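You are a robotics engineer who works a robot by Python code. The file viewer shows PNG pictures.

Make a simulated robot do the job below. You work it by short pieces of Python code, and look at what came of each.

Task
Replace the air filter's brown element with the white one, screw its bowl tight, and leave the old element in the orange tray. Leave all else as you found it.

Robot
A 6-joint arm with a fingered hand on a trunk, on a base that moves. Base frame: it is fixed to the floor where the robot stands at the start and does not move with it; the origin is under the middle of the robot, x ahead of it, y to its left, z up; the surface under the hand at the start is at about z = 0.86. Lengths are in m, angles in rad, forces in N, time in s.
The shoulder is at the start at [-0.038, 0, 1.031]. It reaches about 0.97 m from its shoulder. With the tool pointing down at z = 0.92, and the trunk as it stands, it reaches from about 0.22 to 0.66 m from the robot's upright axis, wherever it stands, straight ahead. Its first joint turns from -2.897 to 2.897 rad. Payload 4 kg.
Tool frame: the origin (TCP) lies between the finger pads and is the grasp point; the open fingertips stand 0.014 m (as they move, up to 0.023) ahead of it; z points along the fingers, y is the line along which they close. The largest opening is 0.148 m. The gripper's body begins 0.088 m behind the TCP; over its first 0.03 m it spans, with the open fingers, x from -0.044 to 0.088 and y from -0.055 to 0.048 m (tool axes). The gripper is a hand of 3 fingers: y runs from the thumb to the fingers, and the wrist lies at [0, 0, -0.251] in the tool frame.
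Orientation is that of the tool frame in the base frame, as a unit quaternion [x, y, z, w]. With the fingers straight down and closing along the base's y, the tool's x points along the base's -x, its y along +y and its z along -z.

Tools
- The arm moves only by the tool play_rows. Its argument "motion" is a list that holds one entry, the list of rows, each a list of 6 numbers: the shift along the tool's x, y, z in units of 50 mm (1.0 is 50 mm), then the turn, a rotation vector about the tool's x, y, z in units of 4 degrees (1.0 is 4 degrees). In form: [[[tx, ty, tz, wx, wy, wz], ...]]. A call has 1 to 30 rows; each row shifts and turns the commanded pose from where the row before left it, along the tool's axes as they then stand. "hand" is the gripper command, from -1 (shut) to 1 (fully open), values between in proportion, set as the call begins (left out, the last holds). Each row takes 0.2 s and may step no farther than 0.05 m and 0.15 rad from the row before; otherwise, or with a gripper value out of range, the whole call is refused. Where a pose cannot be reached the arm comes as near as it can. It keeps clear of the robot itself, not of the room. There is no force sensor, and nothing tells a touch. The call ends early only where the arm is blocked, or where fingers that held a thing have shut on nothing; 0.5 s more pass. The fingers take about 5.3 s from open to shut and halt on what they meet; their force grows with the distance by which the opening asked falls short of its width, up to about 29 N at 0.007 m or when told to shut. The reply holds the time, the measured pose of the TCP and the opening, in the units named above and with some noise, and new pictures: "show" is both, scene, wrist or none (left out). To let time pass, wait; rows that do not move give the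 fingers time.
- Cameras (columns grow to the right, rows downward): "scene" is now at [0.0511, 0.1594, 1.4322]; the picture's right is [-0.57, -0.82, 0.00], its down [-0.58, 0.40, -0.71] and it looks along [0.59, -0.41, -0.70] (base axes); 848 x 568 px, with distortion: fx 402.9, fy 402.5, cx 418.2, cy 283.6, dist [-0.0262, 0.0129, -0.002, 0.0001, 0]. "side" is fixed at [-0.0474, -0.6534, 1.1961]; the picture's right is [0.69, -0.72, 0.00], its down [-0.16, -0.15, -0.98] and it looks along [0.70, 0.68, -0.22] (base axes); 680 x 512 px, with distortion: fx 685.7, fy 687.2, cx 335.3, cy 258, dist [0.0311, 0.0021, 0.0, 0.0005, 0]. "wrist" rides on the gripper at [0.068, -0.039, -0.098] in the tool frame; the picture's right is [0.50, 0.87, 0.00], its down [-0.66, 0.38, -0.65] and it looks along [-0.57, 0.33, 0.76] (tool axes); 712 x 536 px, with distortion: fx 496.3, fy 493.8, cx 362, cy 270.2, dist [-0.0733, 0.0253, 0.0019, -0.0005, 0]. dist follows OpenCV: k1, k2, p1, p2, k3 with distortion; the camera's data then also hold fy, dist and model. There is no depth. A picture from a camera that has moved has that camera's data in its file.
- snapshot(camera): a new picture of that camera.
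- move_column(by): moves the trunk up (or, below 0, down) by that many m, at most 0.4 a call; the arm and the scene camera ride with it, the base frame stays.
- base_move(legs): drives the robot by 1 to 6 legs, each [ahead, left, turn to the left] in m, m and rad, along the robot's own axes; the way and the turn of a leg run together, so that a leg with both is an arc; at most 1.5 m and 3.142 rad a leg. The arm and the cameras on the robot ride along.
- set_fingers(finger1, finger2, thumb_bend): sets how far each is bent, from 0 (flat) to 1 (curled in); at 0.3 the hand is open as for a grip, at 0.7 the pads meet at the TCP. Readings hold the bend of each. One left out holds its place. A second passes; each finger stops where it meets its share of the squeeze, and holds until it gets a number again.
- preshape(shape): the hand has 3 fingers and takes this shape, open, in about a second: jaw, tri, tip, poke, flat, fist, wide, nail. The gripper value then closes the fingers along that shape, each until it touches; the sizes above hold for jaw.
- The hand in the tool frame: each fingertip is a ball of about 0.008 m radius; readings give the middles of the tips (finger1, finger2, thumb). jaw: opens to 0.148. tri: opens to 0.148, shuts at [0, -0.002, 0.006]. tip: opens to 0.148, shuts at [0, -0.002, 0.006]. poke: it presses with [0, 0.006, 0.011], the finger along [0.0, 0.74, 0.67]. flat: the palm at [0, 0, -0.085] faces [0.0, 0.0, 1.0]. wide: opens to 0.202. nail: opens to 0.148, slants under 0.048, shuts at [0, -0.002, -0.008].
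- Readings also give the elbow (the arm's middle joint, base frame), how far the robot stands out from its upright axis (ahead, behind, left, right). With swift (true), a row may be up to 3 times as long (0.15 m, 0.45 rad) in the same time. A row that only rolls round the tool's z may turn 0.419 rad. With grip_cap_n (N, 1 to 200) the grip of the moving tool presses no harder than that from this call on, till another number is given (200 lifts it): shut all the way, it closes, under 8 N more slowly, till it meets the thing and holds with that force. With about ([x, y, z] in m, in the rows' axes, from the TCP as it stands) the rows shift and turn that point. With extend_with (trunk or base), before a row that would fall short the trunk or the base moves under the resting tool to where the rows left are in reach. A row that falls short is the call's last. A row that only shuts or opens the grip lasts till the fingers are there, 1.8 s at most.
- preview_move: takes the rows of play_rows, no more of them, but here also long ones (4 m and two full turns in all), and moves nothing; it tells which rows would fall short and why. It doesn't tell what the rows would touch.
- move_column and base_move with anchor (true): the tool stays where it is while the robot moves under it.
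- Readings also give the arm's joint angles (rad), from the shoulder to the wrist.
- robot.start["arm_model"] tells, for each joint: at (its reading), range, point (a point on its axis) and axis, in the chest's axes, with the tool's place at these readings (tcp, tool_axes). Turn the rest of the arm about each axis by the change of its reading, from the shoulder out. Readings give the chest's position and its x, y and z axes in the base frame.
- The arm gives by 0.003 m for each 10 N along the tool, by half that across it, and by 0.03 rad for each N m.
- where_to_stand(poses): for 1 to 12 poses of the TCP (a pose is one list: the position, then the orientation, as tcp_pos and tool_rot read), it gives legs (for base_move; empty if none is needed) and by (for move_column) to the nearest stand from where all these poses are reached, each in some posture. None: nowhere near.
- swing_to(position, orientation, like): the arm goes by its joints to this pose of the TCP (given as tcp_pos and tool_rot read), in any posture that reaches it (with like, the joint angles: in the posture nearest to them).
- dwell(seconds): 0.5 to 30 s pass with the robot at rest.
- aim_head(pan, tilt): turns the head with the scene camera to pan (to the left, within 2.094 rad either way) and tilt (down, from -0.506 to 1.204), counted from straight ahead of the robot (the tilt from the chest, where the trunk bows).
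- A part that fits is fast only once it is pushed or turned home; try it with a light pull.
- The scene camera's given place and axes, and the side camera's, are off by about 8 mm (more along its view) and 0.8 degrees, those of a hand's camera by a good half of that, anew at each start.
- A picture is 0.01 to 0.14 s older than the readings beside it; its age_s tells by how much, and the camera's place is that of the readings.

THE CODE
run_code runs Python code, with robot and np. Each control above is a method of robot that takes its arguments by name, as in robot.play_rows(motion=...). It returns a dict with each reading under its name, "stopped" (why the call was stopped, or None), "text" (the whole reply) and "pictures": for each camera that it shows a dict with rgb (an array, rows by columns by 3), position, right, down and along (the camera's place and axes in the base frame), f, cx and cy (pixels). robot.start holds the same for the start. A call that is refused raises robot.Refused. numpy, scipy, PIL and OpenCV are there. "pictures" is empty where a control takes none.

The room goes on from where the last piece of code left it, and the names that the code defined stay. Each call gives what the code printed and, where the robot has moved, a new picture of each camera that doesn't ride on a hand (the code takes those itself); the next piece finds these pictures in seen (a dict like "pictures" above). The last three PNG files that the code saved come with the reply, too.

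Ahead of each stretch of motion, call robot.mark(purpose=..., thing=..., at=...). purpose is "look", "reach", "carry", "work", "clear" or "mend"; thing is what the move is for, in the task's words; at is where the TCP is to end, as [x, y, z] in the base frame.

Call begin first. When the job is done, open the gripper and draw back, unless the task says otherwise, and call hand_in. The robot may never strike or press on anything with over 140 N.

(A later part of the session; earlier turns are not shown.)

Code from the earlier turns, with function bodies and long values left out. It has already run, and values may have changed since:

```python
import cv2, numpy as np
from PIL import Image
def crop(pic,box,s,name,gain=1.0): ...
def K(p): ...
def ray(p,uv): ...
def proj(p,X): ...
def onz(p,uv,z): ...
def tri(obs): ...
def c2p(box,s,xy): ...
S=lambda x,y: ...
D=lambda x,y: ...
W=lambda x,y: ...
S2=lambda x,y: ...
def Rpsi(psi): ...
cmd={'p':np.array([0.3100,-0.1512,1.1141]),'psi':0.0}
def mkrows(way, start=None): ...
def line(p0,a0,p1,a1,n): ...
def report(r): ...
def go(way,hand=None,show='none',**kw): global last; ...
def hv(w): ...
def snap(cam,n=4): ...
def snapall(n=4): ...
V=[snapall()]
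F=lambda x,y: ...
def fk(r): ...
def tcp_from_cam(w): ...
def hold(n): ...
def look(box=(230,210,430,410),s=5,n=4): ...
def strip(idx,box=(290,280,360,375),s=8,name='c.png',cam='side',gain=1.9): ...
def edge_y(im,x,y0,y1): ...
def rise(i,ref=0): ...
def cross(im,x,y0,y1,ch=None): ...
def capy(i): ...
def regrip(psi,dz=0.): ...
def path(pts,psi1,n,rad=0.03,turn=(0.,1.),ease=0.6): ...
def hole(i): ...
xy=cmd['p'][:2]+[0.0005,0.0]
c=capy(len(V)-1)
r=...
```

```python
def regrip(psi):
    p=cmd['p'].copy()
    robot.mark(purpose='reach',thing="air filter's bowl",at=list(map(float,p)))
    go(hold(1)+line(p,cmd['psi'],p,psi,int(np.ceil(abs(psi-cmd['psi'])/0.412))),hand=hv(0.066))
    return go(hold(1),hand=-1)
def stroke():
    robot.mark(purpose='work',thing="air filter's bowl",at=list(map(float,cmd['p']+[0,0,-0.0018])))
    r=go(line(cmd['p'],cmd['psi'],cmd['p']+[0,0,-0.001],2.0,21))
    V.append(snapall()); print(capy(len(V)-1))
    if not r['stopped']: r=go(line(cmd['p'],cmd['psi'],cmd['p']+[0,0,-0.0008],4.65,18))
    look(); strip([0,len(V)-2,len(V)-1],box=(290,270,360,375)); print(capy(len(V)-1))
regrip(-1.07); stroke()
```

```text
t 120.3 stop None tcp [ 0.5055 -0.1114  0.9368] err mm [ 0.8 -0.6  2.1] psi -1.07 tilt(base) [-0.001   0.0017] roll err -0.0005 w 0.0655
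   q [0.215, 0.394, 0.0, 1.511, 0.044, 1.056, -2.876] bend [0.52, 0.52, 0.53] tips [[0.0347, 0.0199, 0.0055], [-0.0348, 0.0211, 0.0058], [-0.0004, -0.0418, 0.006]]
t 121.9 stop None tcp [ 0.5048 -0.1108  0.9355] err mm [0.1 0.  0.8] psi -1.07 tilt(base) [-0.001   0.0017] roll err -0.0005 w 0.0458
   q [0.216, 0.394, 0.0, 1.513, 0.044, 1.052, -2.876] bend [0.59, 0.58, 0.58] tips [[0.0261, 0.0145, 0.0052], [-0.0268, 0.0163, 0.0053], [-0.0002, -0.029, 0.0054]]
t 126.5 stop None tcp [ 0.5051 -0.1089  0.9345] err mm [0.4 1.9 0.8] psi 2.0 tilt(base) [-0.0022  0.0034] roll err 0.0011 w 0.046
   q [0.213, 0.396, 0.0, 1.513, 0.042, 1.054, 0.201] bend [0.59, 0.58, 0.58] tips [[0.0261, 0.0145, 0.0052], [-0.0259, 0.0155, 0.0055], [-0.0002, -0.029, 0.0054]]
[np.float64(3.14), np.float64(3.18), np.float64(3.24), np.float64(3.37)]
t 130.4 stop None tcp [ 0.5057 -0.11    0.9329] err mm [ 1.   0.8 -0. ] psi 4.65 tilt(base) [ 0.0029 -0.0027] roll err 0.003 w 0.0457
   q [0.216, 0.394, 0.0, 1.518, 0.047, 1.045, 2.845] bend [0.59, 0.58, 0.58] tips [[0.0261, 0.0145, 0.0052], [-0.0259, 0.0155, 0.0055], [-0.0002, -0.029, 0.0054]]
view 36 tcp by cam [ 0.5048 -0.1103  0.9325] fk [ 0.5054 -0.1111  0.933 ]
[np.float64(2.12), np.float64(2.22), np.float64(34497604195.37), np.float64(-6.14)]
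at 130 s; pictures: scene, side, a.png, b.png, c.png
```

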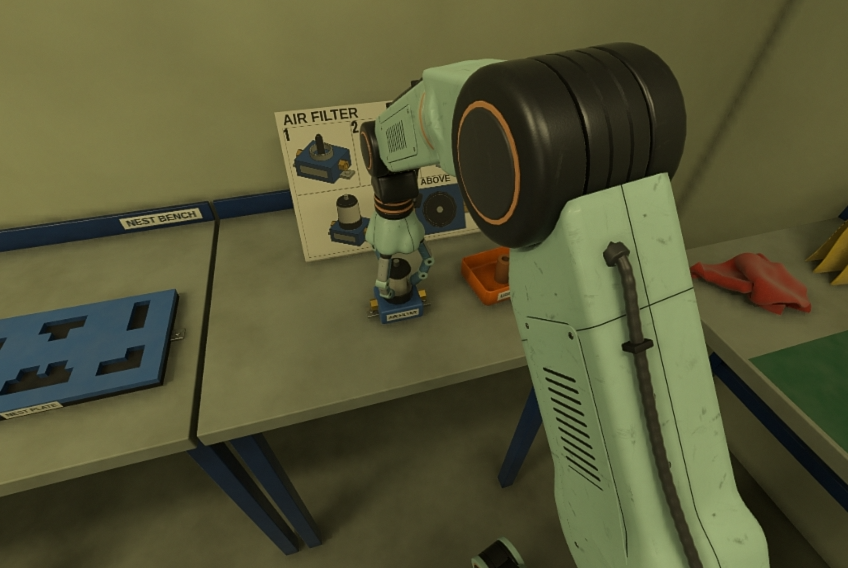

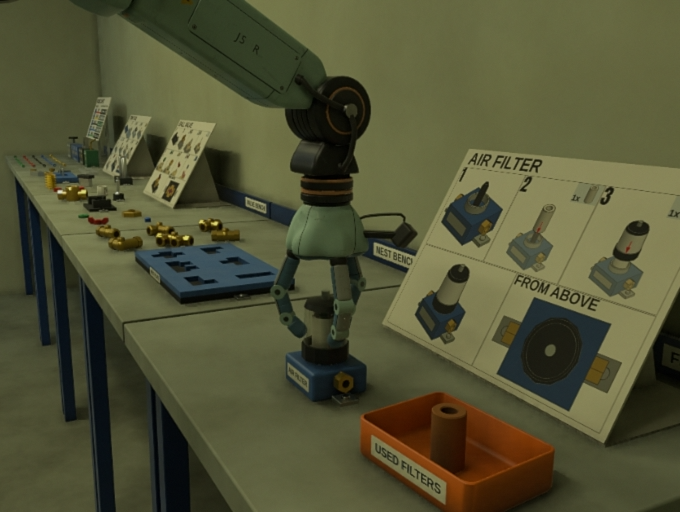

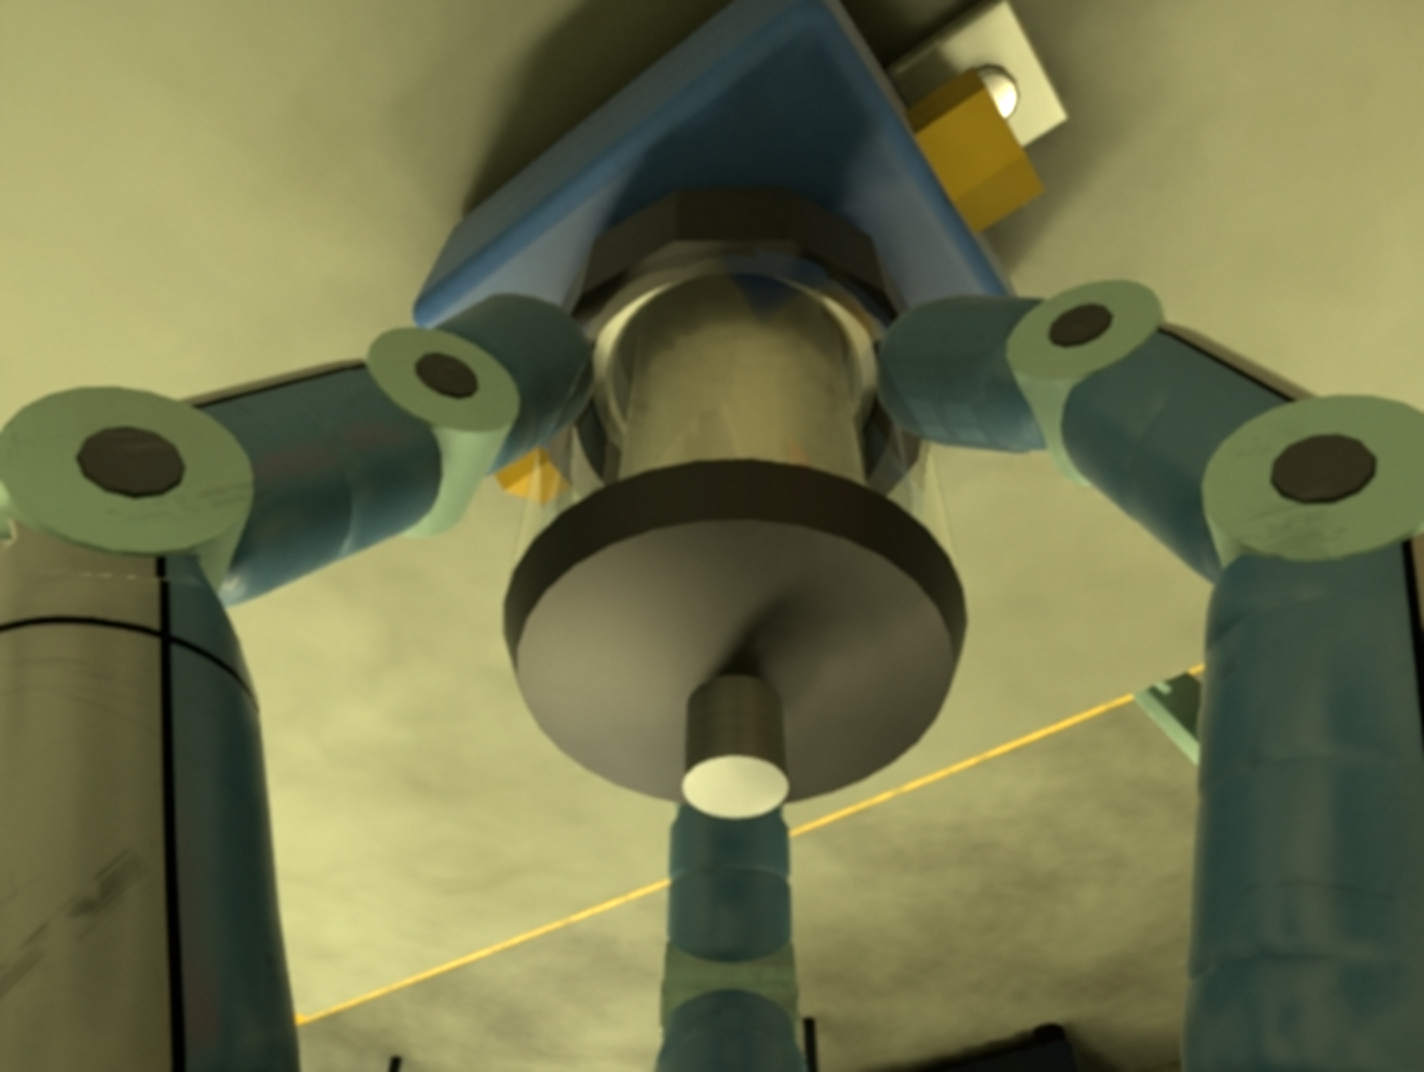

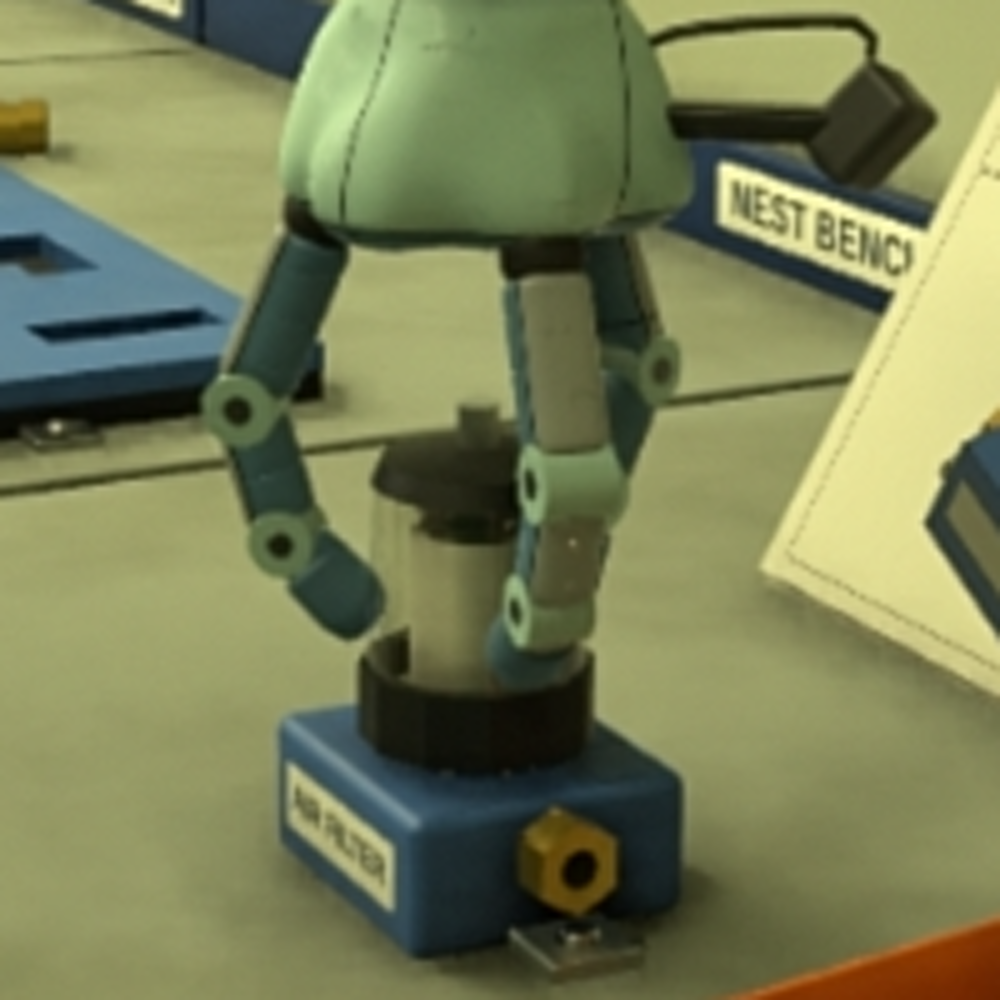

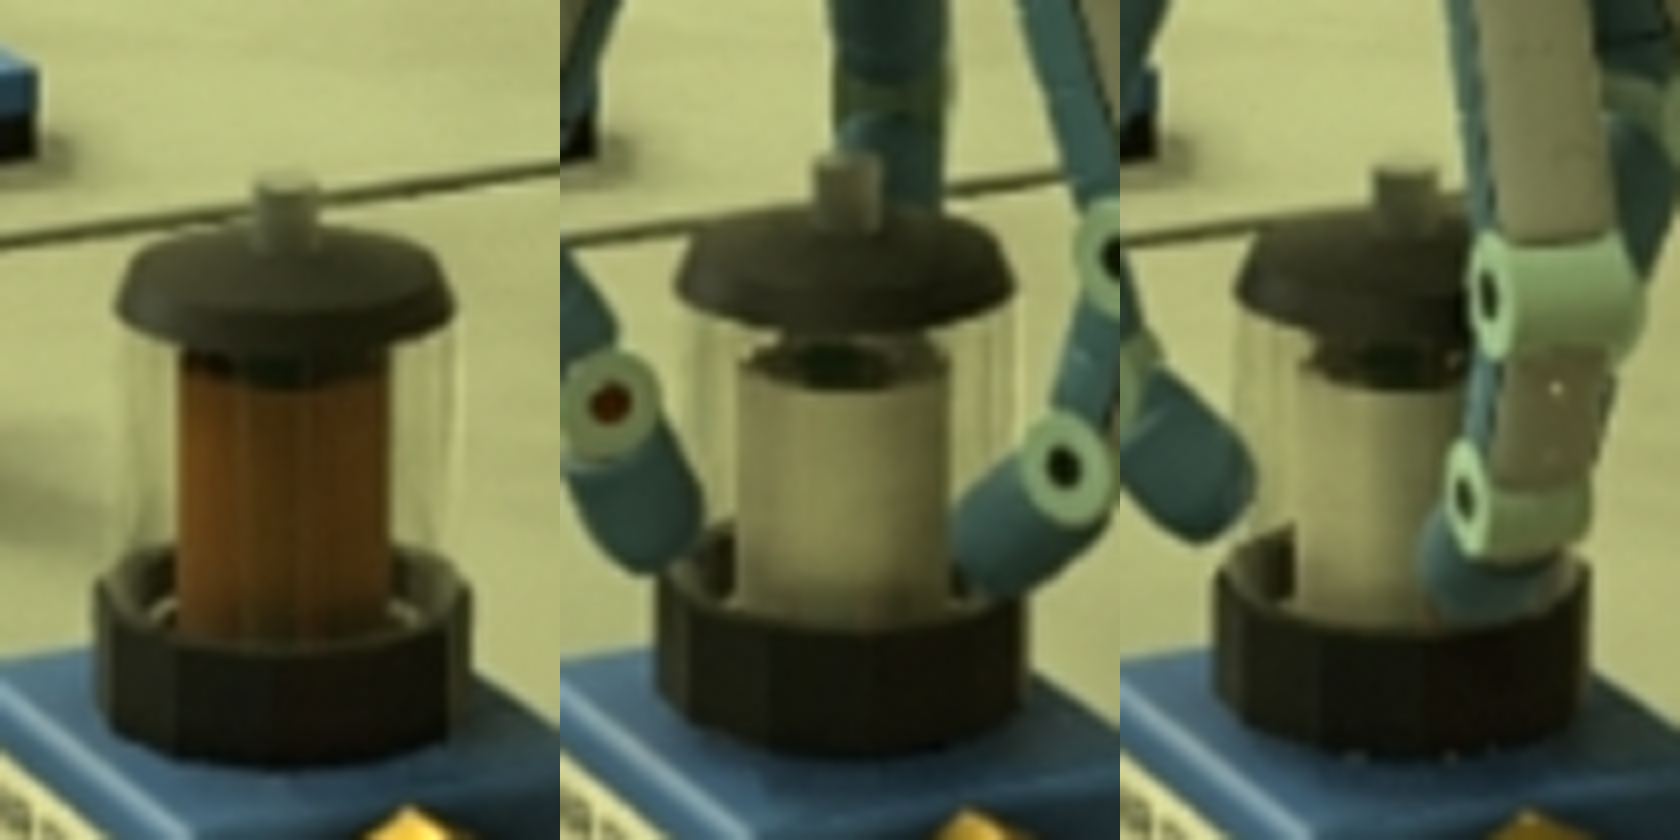

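```python
regrip(-1.07); stroke()
```

```text
t 134.6 stop None tcp [ 0.5037 -0.1106  0.9362] err mm [-1.   0.2  3.3] psi -1.07 tilt(base) [0.0024 0.0038] roll err -0.0005 w 0.0667
   q [0.216, 0.394, 0.0, 1.511, 0.047, 1.058, -2.876] bend [0.52, 0.52, 0.52] tips [[0.0354, 0.021, 0.0053], [-0.0358, 0.0198, 0.0053], [0.0003, -0.0407, 0.0059]]
t 136.3 stop None tcp [ 0.5039 -0.1108  0.9358] err mm [-0.8  0.   2.9] psi -1.07 tilt(base) [0.0052 0.0031] roll err 0.0049 w 0.0461
   q [0.216, 0.394, 0.0, 1.513, 0.049, 1.054, -2.873] bend [0.59, 0.58, 0.58] tips [[0.0261, 0.0147, 0.0047], [-0.026, 0.016, 0.0057], [-0.0006, -0.0306, 0.0053]]
t 140.9 stop None tcp [ 0.5059 -0.1093  0.935 ] err mm [1.2 1.5 3.1] psi 2.0 tilt(base) [-0.0017 -0.0011] roll err 0.0072 w 0.0462
   q [0.215, 0.393, 0.0, 1.518, 0.044, 1.047, 0.204] bend [0.59, 0.58, 0.58] tips [[0.0253, 0.0156, 0.0044], [-0.0264, 0.016, 0.0055], [-0.0006, -0.0306, 0.0053]]
[np.float64(1.56), np.float64(1.12), np.float64(1.38), np.float64(1.39)]
t 145.3 stop None tcp [ 0.5048 -0.1111  0.9341] err mm [ 0.1 -0.3  3. ] psi 4.65 tilt(base) [0.0042 0.0015] roll err 0.0044 w 0.0462
   q [0.216, 0.396, 0.0, 1.513, 0.047, 1.054, 2.845] bend [0.59, 0.58, 0.58] tips [[0.0255, 0.0152, 0.0055], [-0.0261, 0.0159, 0.0051], [-0.0006, -0.0306, 0.0053]]
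view 38 tcp by cam [ 0.5049 -0.1086  0.9326] fk [ 0.506  -0.112   0.9336]
[np.float64(0.24), np.float64(0.31), np.float64(79.89), np.float64(0.91)]
at 145 s; pictures: scene, side, a.png, b.png, c.png
```

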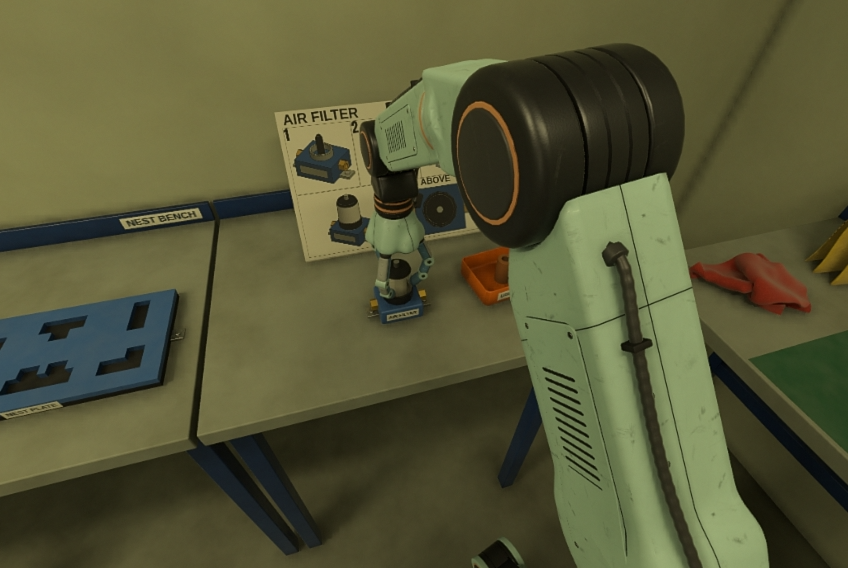

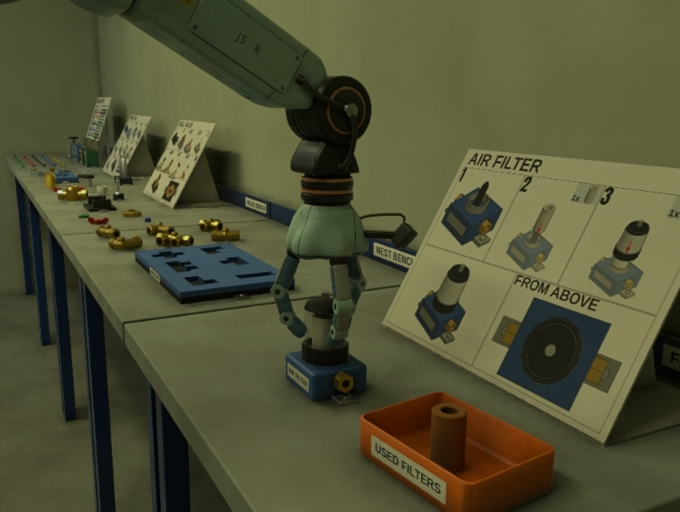

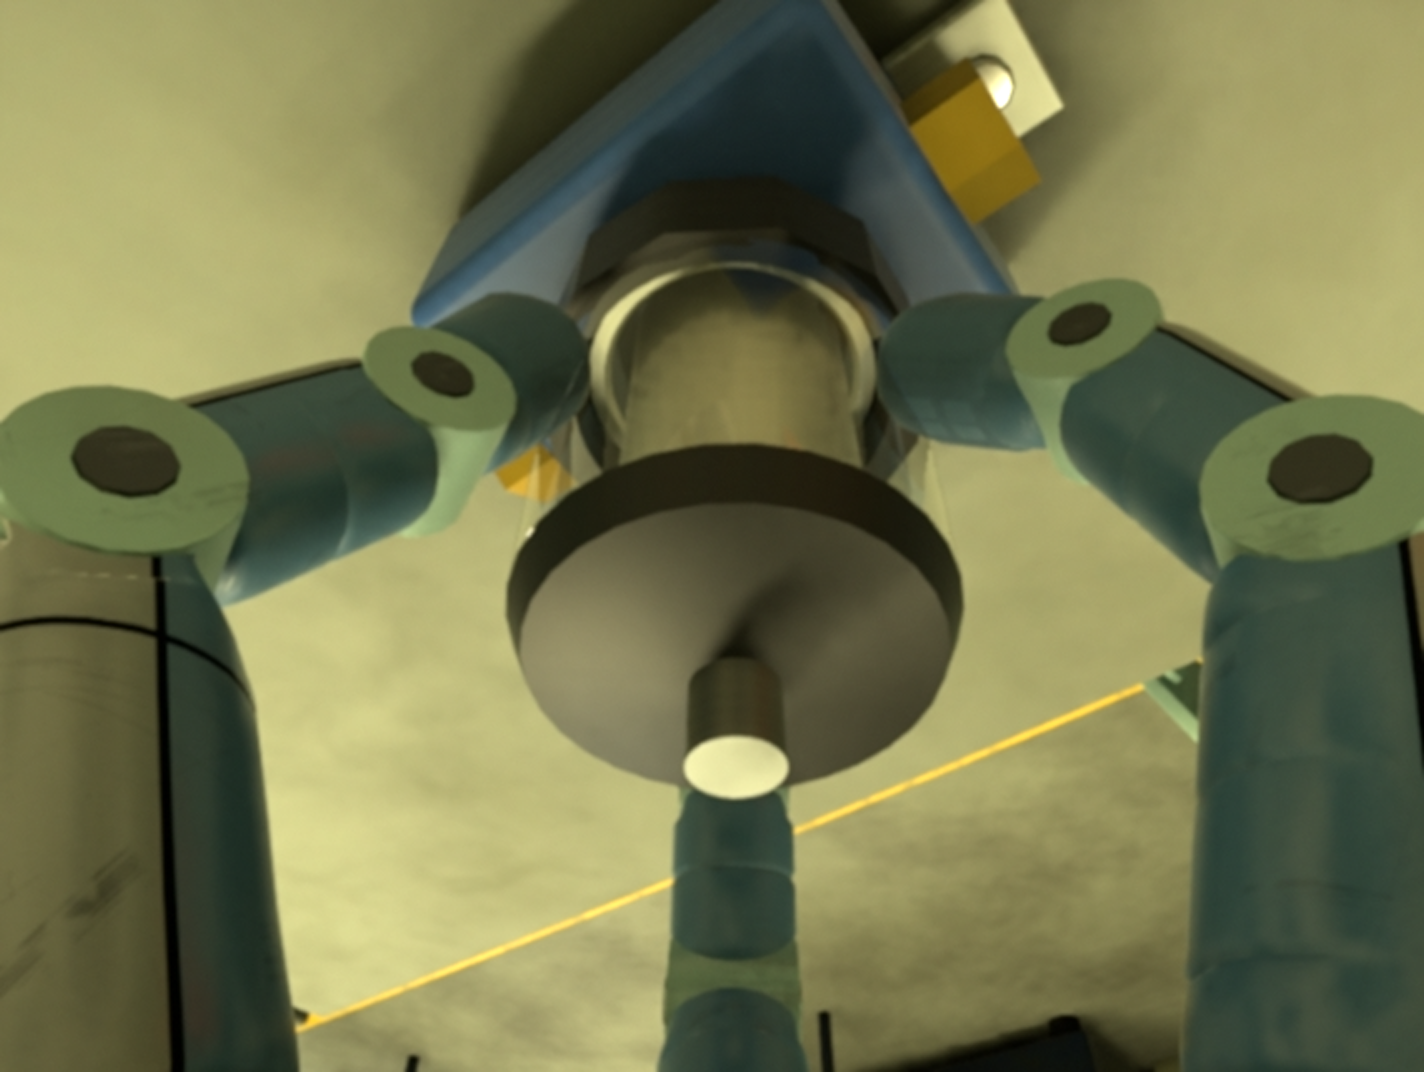

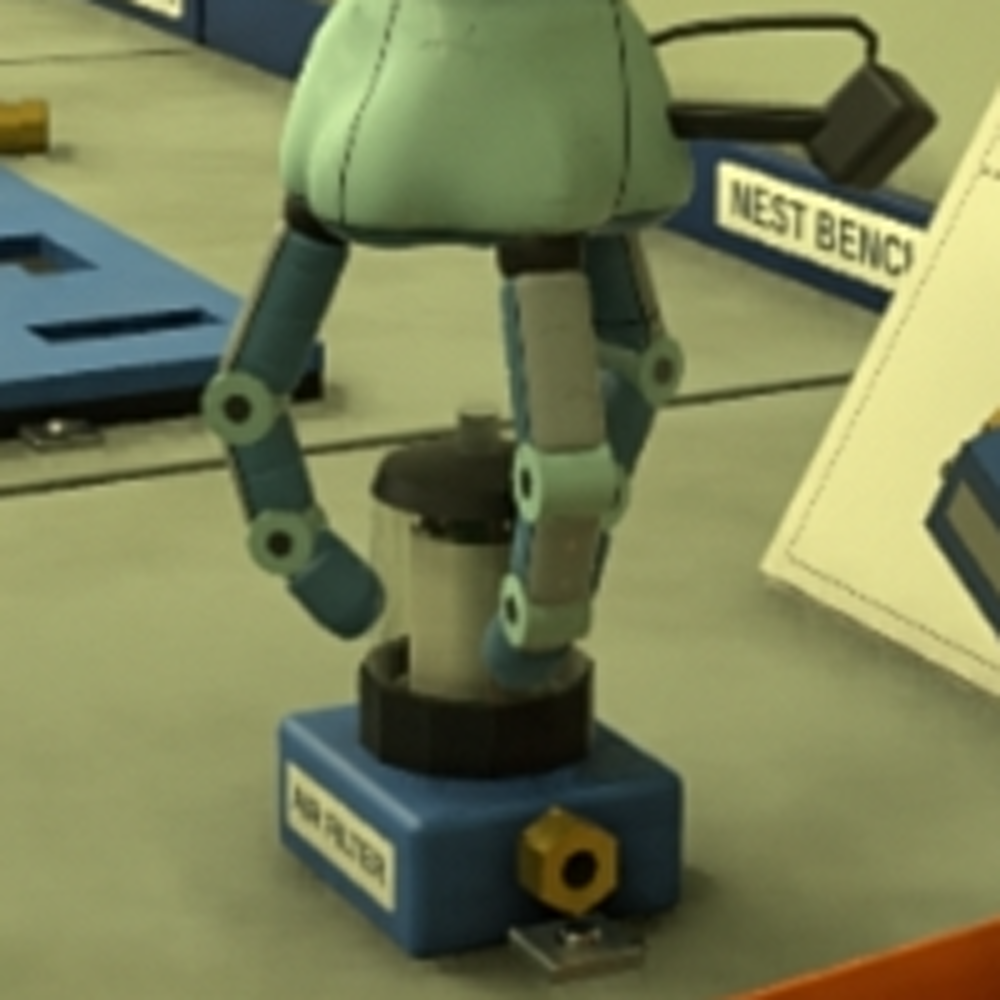

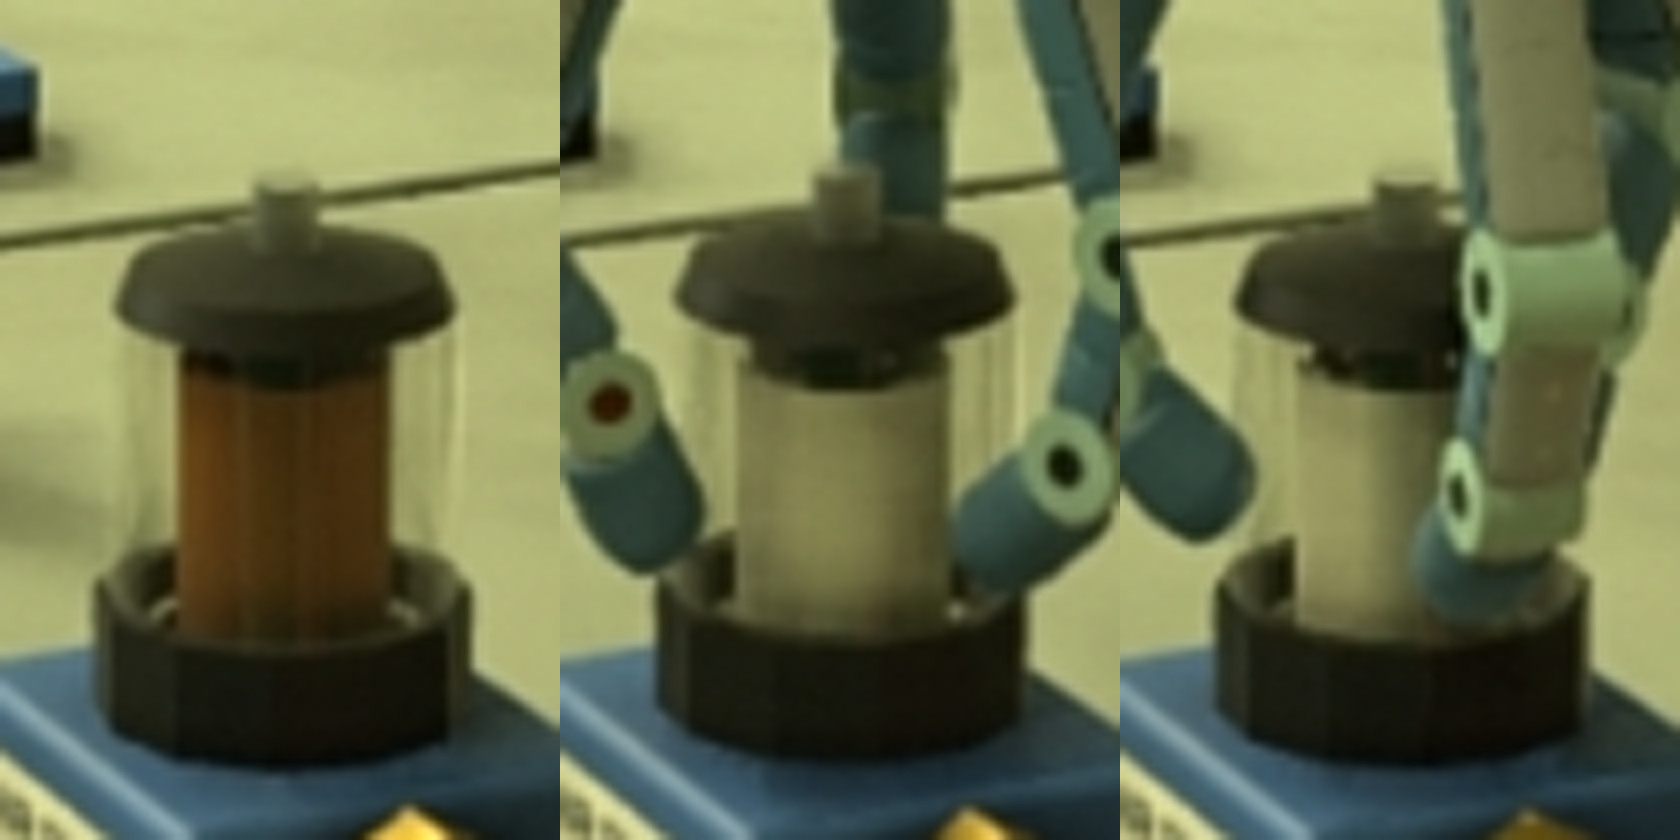

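```python
regrip(1.5)
V.append(snapall()); iG=len(V)-1; print(capy(iG))
robot.mark(purpose='work',thing="air filter's bowl",at=[0.5047,-0.1108,0.932])
r=go(line(cmd['p'],cmd['psi'],cmd['p']+[0,0,-0.0005],3.2,13))
look(); print(capy(len(V)-1))
def collar(idx,name='c.png'):
    ims=[cv2.resize(np.clip((V[i]['wrist']['rgb'][70:170,250:480]/255)**0.6*400,0,255).astype(np.uint8),None,fx=4,fy=4,interpolation=cv2.INTER_CUBIC) for i in idx]
    Image.fromarray(np.vstack(ims)).save(name)
collar([iG,len(V)-1])
```

```text
t 148.2 stop None tcp [ 0.5053 -0.1107  0.938 ] err mm [0.6 0.1 6.9] psi 1.5 tilt(base) [0. 0.] roll err -0.0014 w 0.0664
   q [0.215, 0.389, 0.0, 1.513, 0.045, 1.056, -0.304] bend [0.52, 0.52, 0.52] tips [[0.0367, 0.02, 0.0058], [-0.0351, 0.0206, 0.006], [-0.0001, -0.0411, 0.0051]]
t 149.9 stop None tcp [ 0.5041 -0.1099  0.9374] err mm [-0.6  0.9  6.3] psi 1.5 tilt(base) [0. 0.] roll err 0.0043 w 0.0453
   q [0.215, 0.391, 0.0, 1.515, 0.044, 1.056, -0.3] bend [0.59, 0.58, 0.58] tips [[0.0263, 0.0144, 0.0047], [-0.0261, 0.0161, 0.0053], [-0.0001, -0.0289, 0.0058]]
[np.float64(-93.19), np.float64(1.7), np.float64(0.59), np.float64(0.58)]
t 153.0 stop None tcp [ 0.5043 -0.1099  0.937 ] err mm [-0.4  0.9  6.4] psi 3.2 tilt(base) [0.0002 0.006 ] roll err -0.0004 w 0.0453
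   q [0.215, 0.394, 0.0, 1.51, 0.045, 1.061, 1.396] bend [0.58, 0.59, 0.58] tips [[0.0277, 0.014, 0.0054], [-0.0246, 0.0166, 0.0047], [-0.0001, -0.0289, 0.0058]]
view 40 tcp by cam [ 0.5041 -0.1094  0.9373] fk [ 0.5056 -0.1098  0.9374]
[np.float64(-21.5), np.float64(40757500027.89), np.float64(-0.02), np.float64(-0.04)]
at 153 s; pictures: scene, side, a.png, b.png, c.png
```

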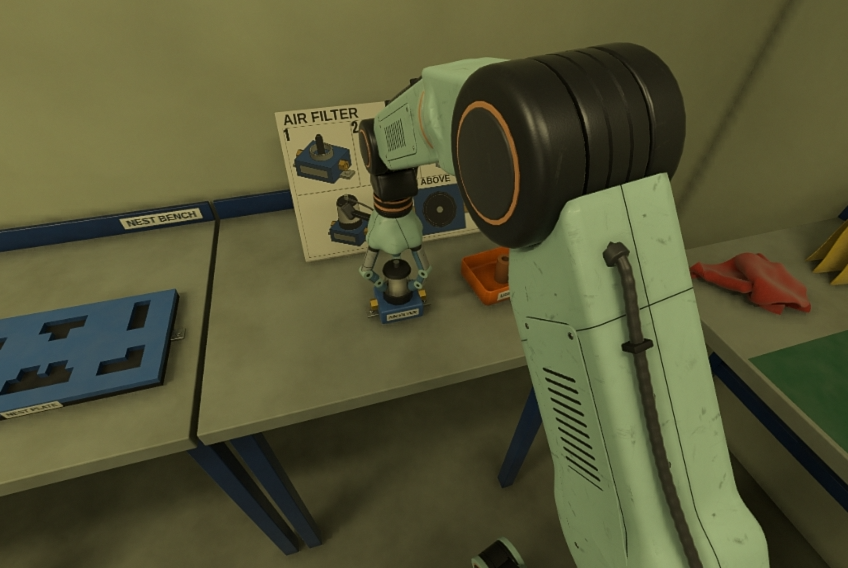

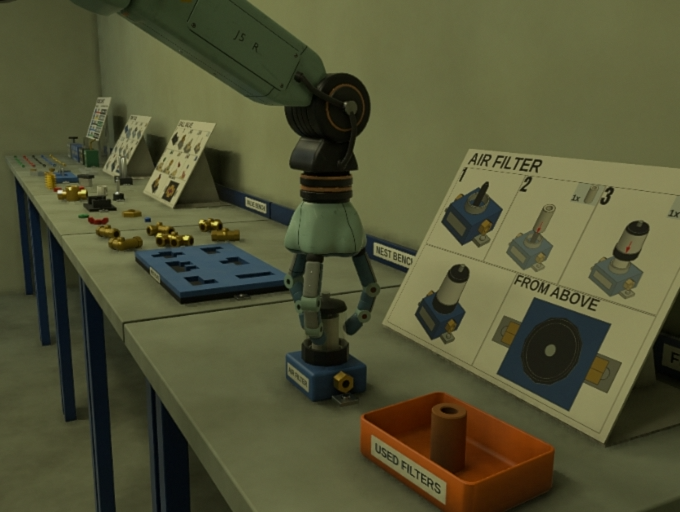

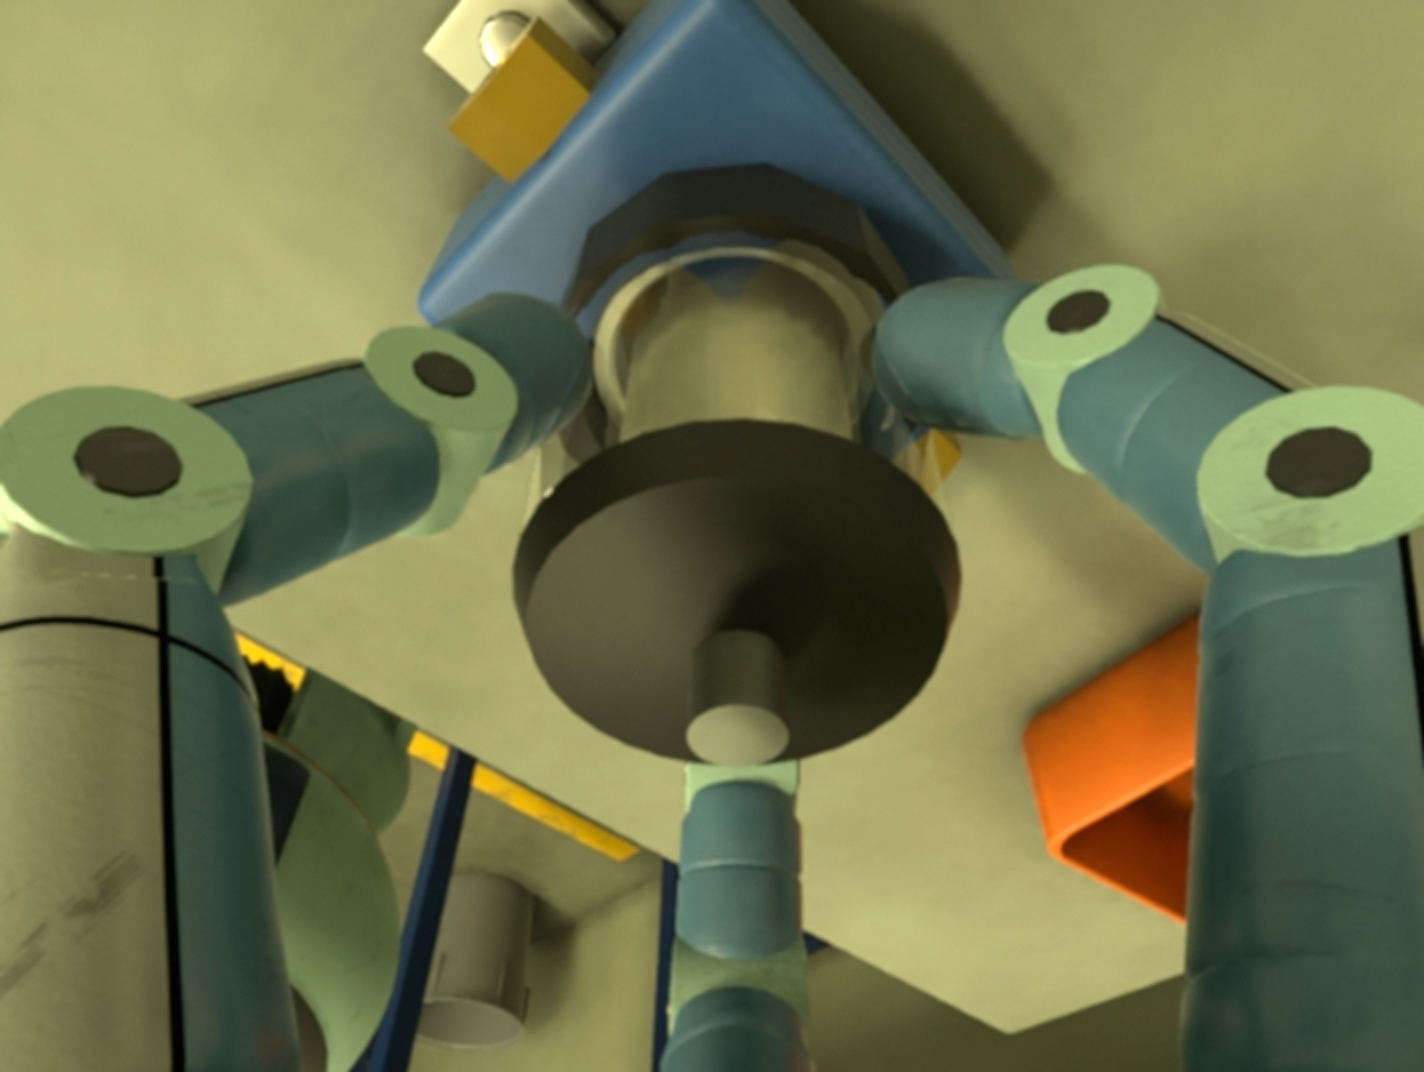

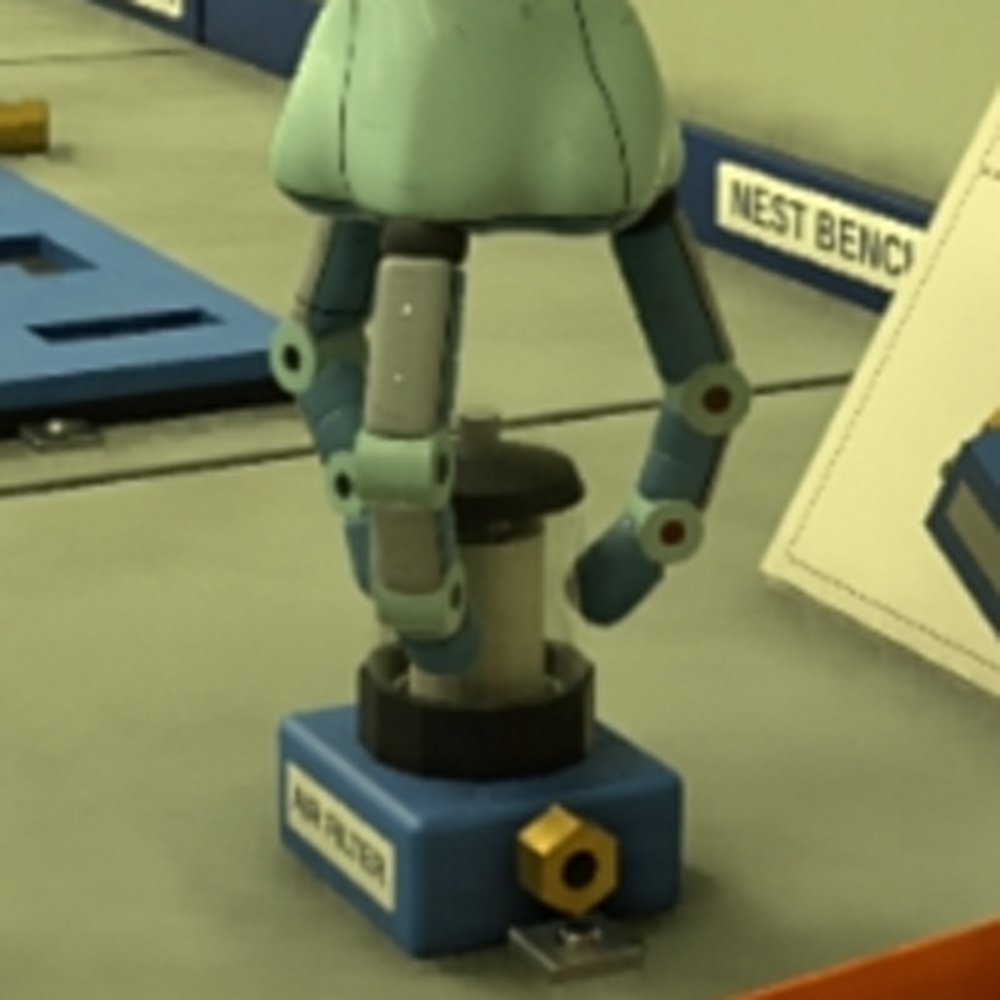

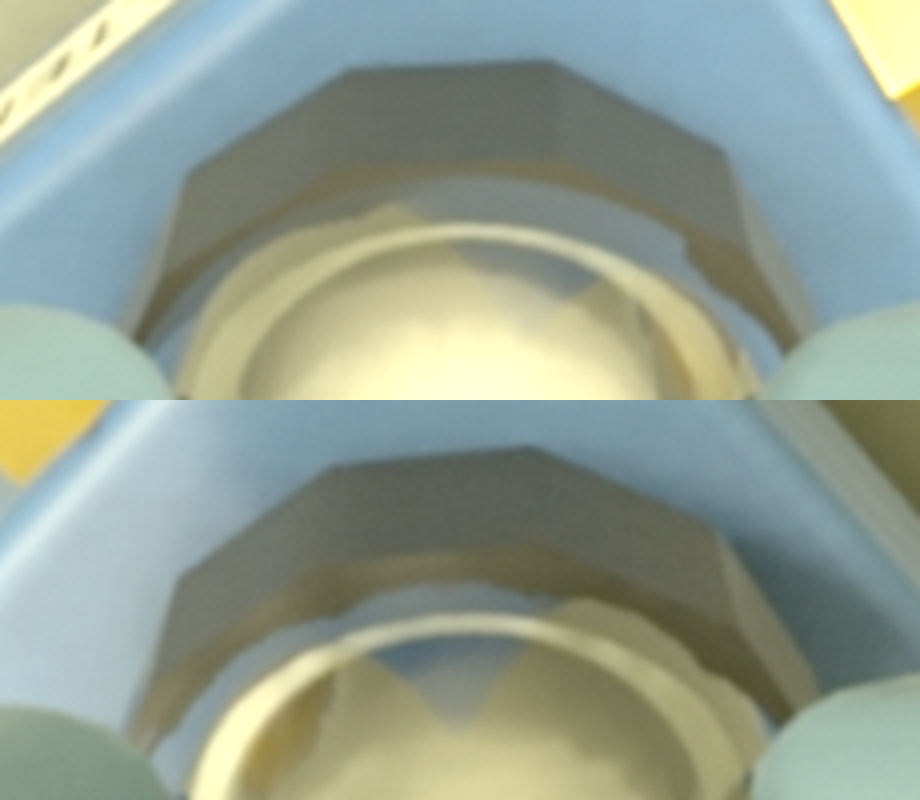

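```python
r=go(line(cmd['p'],cmd['psi'],cmd['p'],3.42,4))
look(); print(capy(len(V)-1)); collar([iG,len(V)-2,len(V)-1]); strip([0,len(V)-2,len(V)-1],box=(295,330,355,372),s=9,name='b.png',gain=4)
```

```text
t 154.3 stop None tcp [ 0.5031 -0.1087  0.9362] err mm [-1.6  2.1  5.6] psi 3.42 tilt(base) [0.0006 0.004 ] roll err -0.0257 w 0.045
   q [0.215, 0.391, 0.0, 1.517, 0.044, 1.059, 1.592] bend [0.58, 0.6, 0.58] tips [[0.0298, 0.0111, 0.0061], [-0.0212, 0.0195, 0.0045], [-0.0001, -0.0289, 0.0058]]
view 41 tcp by cam [ 0.5033 -0.1101  0.9364] fk [ 0.5035 -0.1094  0.9369]
[np.float64(19.59), np.float64(0.04), np.float64(-0.07), np.float64(-0.08)]
at 154 s; pictures: scene, side, a.png, c.png, b.png
```

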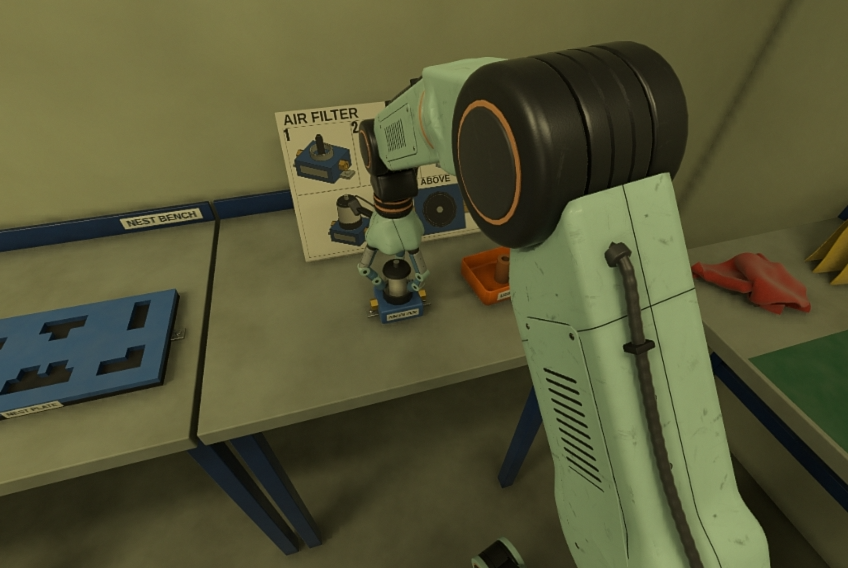

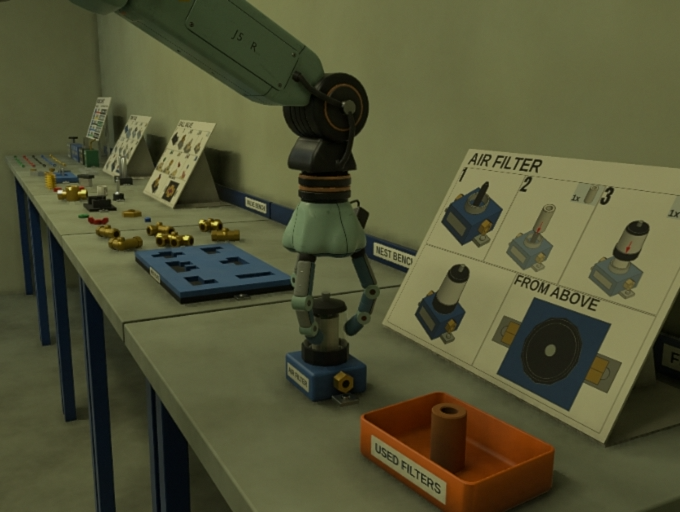

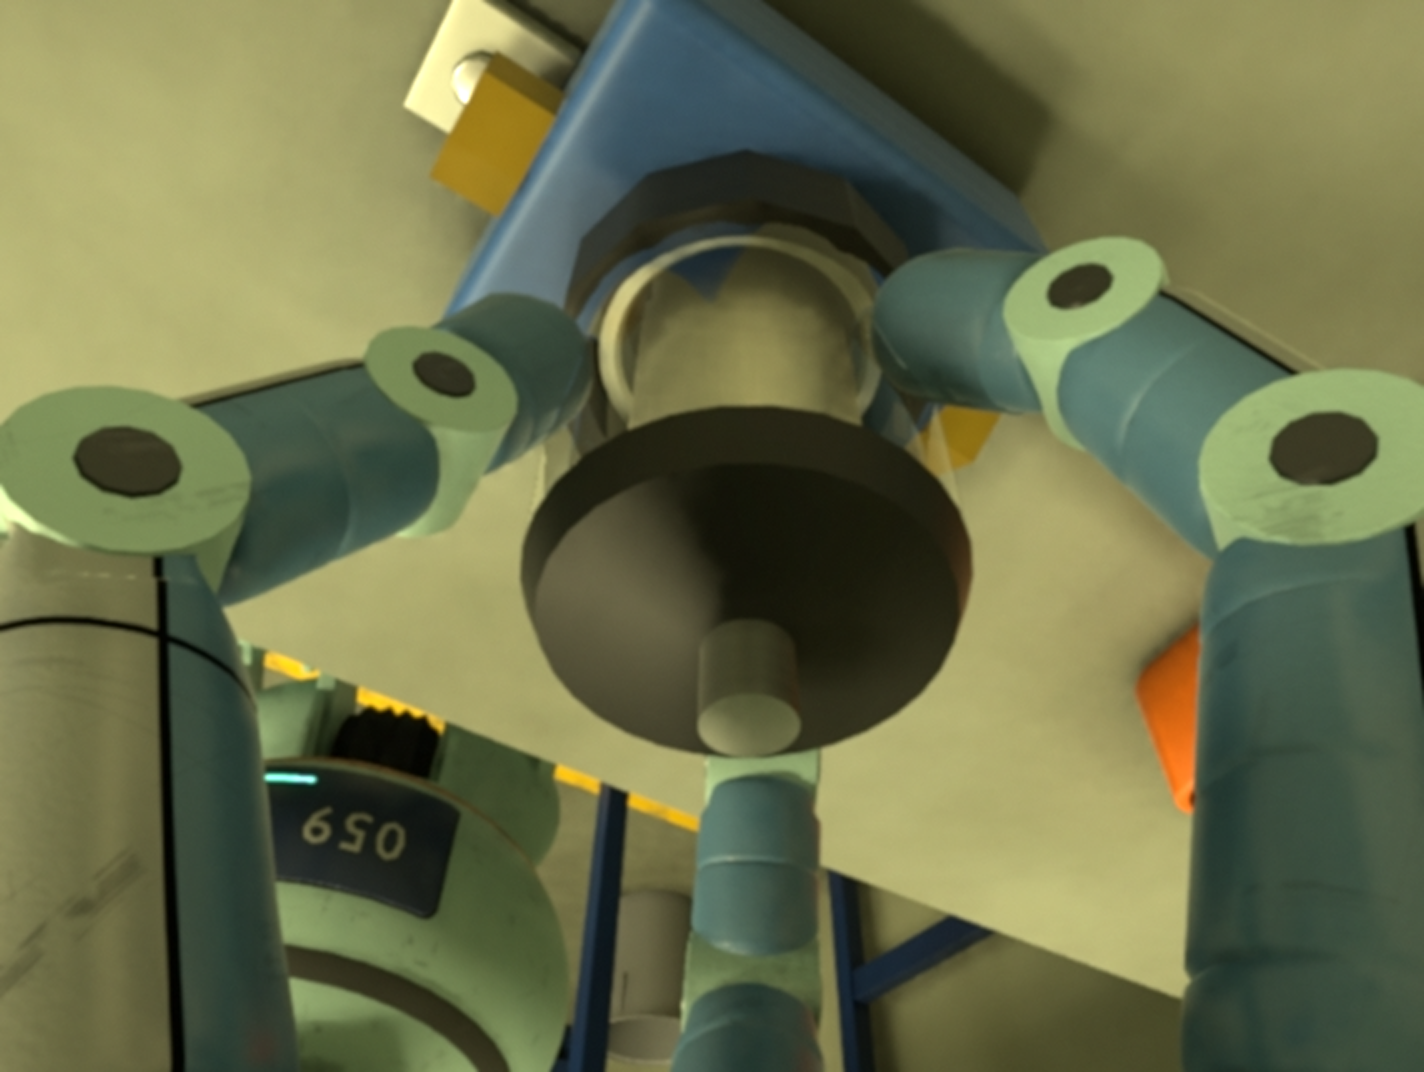

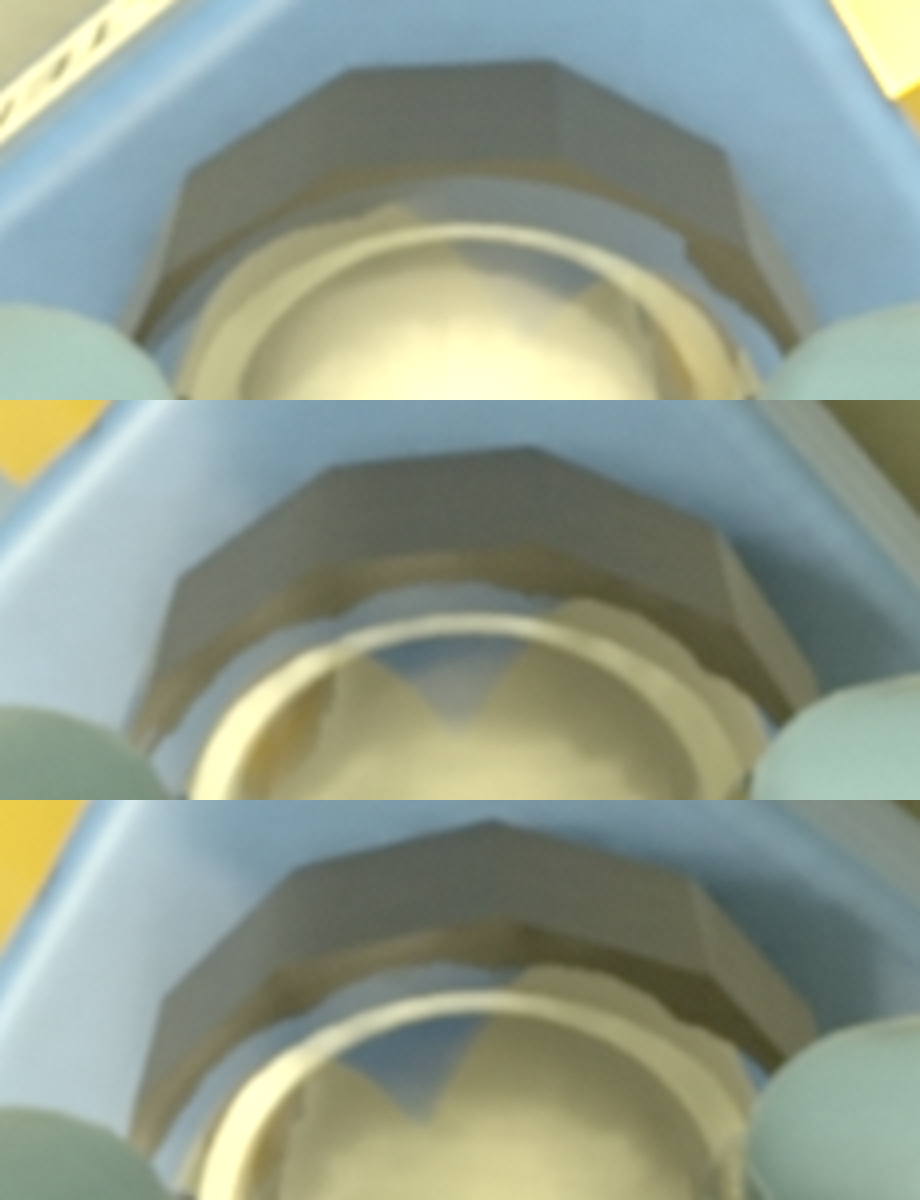

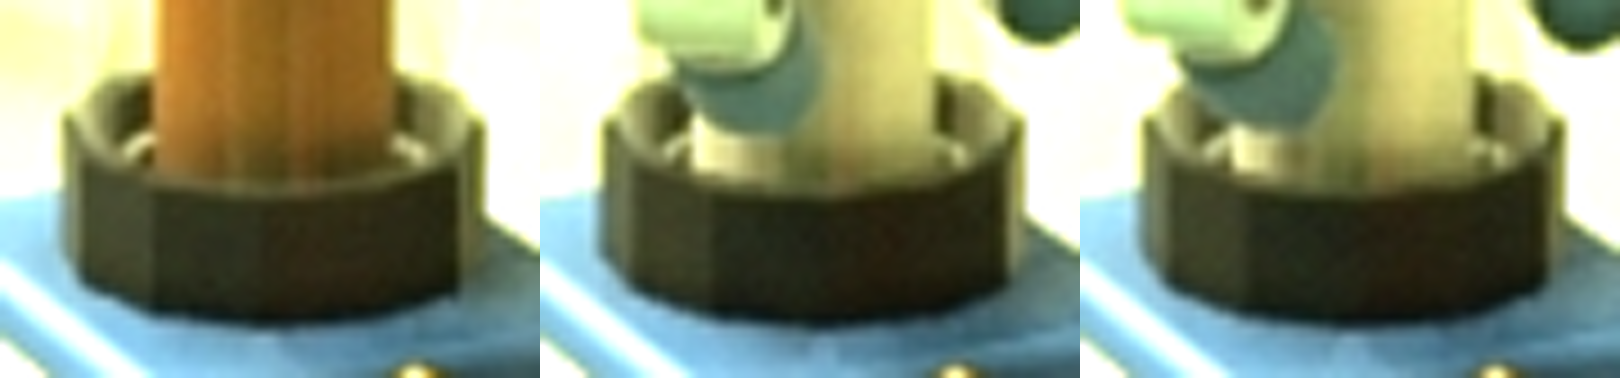

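```python
r=go(line(cmd['p'],cmd['psi'],cmd['p'],3.55,3))
look(); print(capy(len(V)-1)); collar([len(V)-3,len(V)-2,len(V)-1]); strip([len(V)-3,len(V)-2,len(V)-1],box=(295,330,355,372),s=9,name='b.png',gain=4)
```

```text
t 155.4 stop None tcp [ 0.5059 -0.1096  0.9365] err mm [1.2 1.2 5.9] psi 3.55 tilt(base) [0.0004 0.002 ] roll err -0.0301 w 0.045
   q [0.215, 0.393, 0.0, 1.51, 0.045, 1.058, 1.717] bend [0.59, 0.58, 0.58] tips [[0.0276, 0.0093, 0.005], [-0.0227, 0.0211, 0.0044], [-0.0001, -0.0289, 0.0058]]
view 42 tcp by cam [ 0.5064 -0.1096  0.9368] fk [ 0.507  -0.11    0.9376]
[np.float64(6.96), np.float64(30.8), np.float64(-0.08), np.float64(-0.05)]
at 155 s; pictures: scene, side, a.png, c.png, b.png
```

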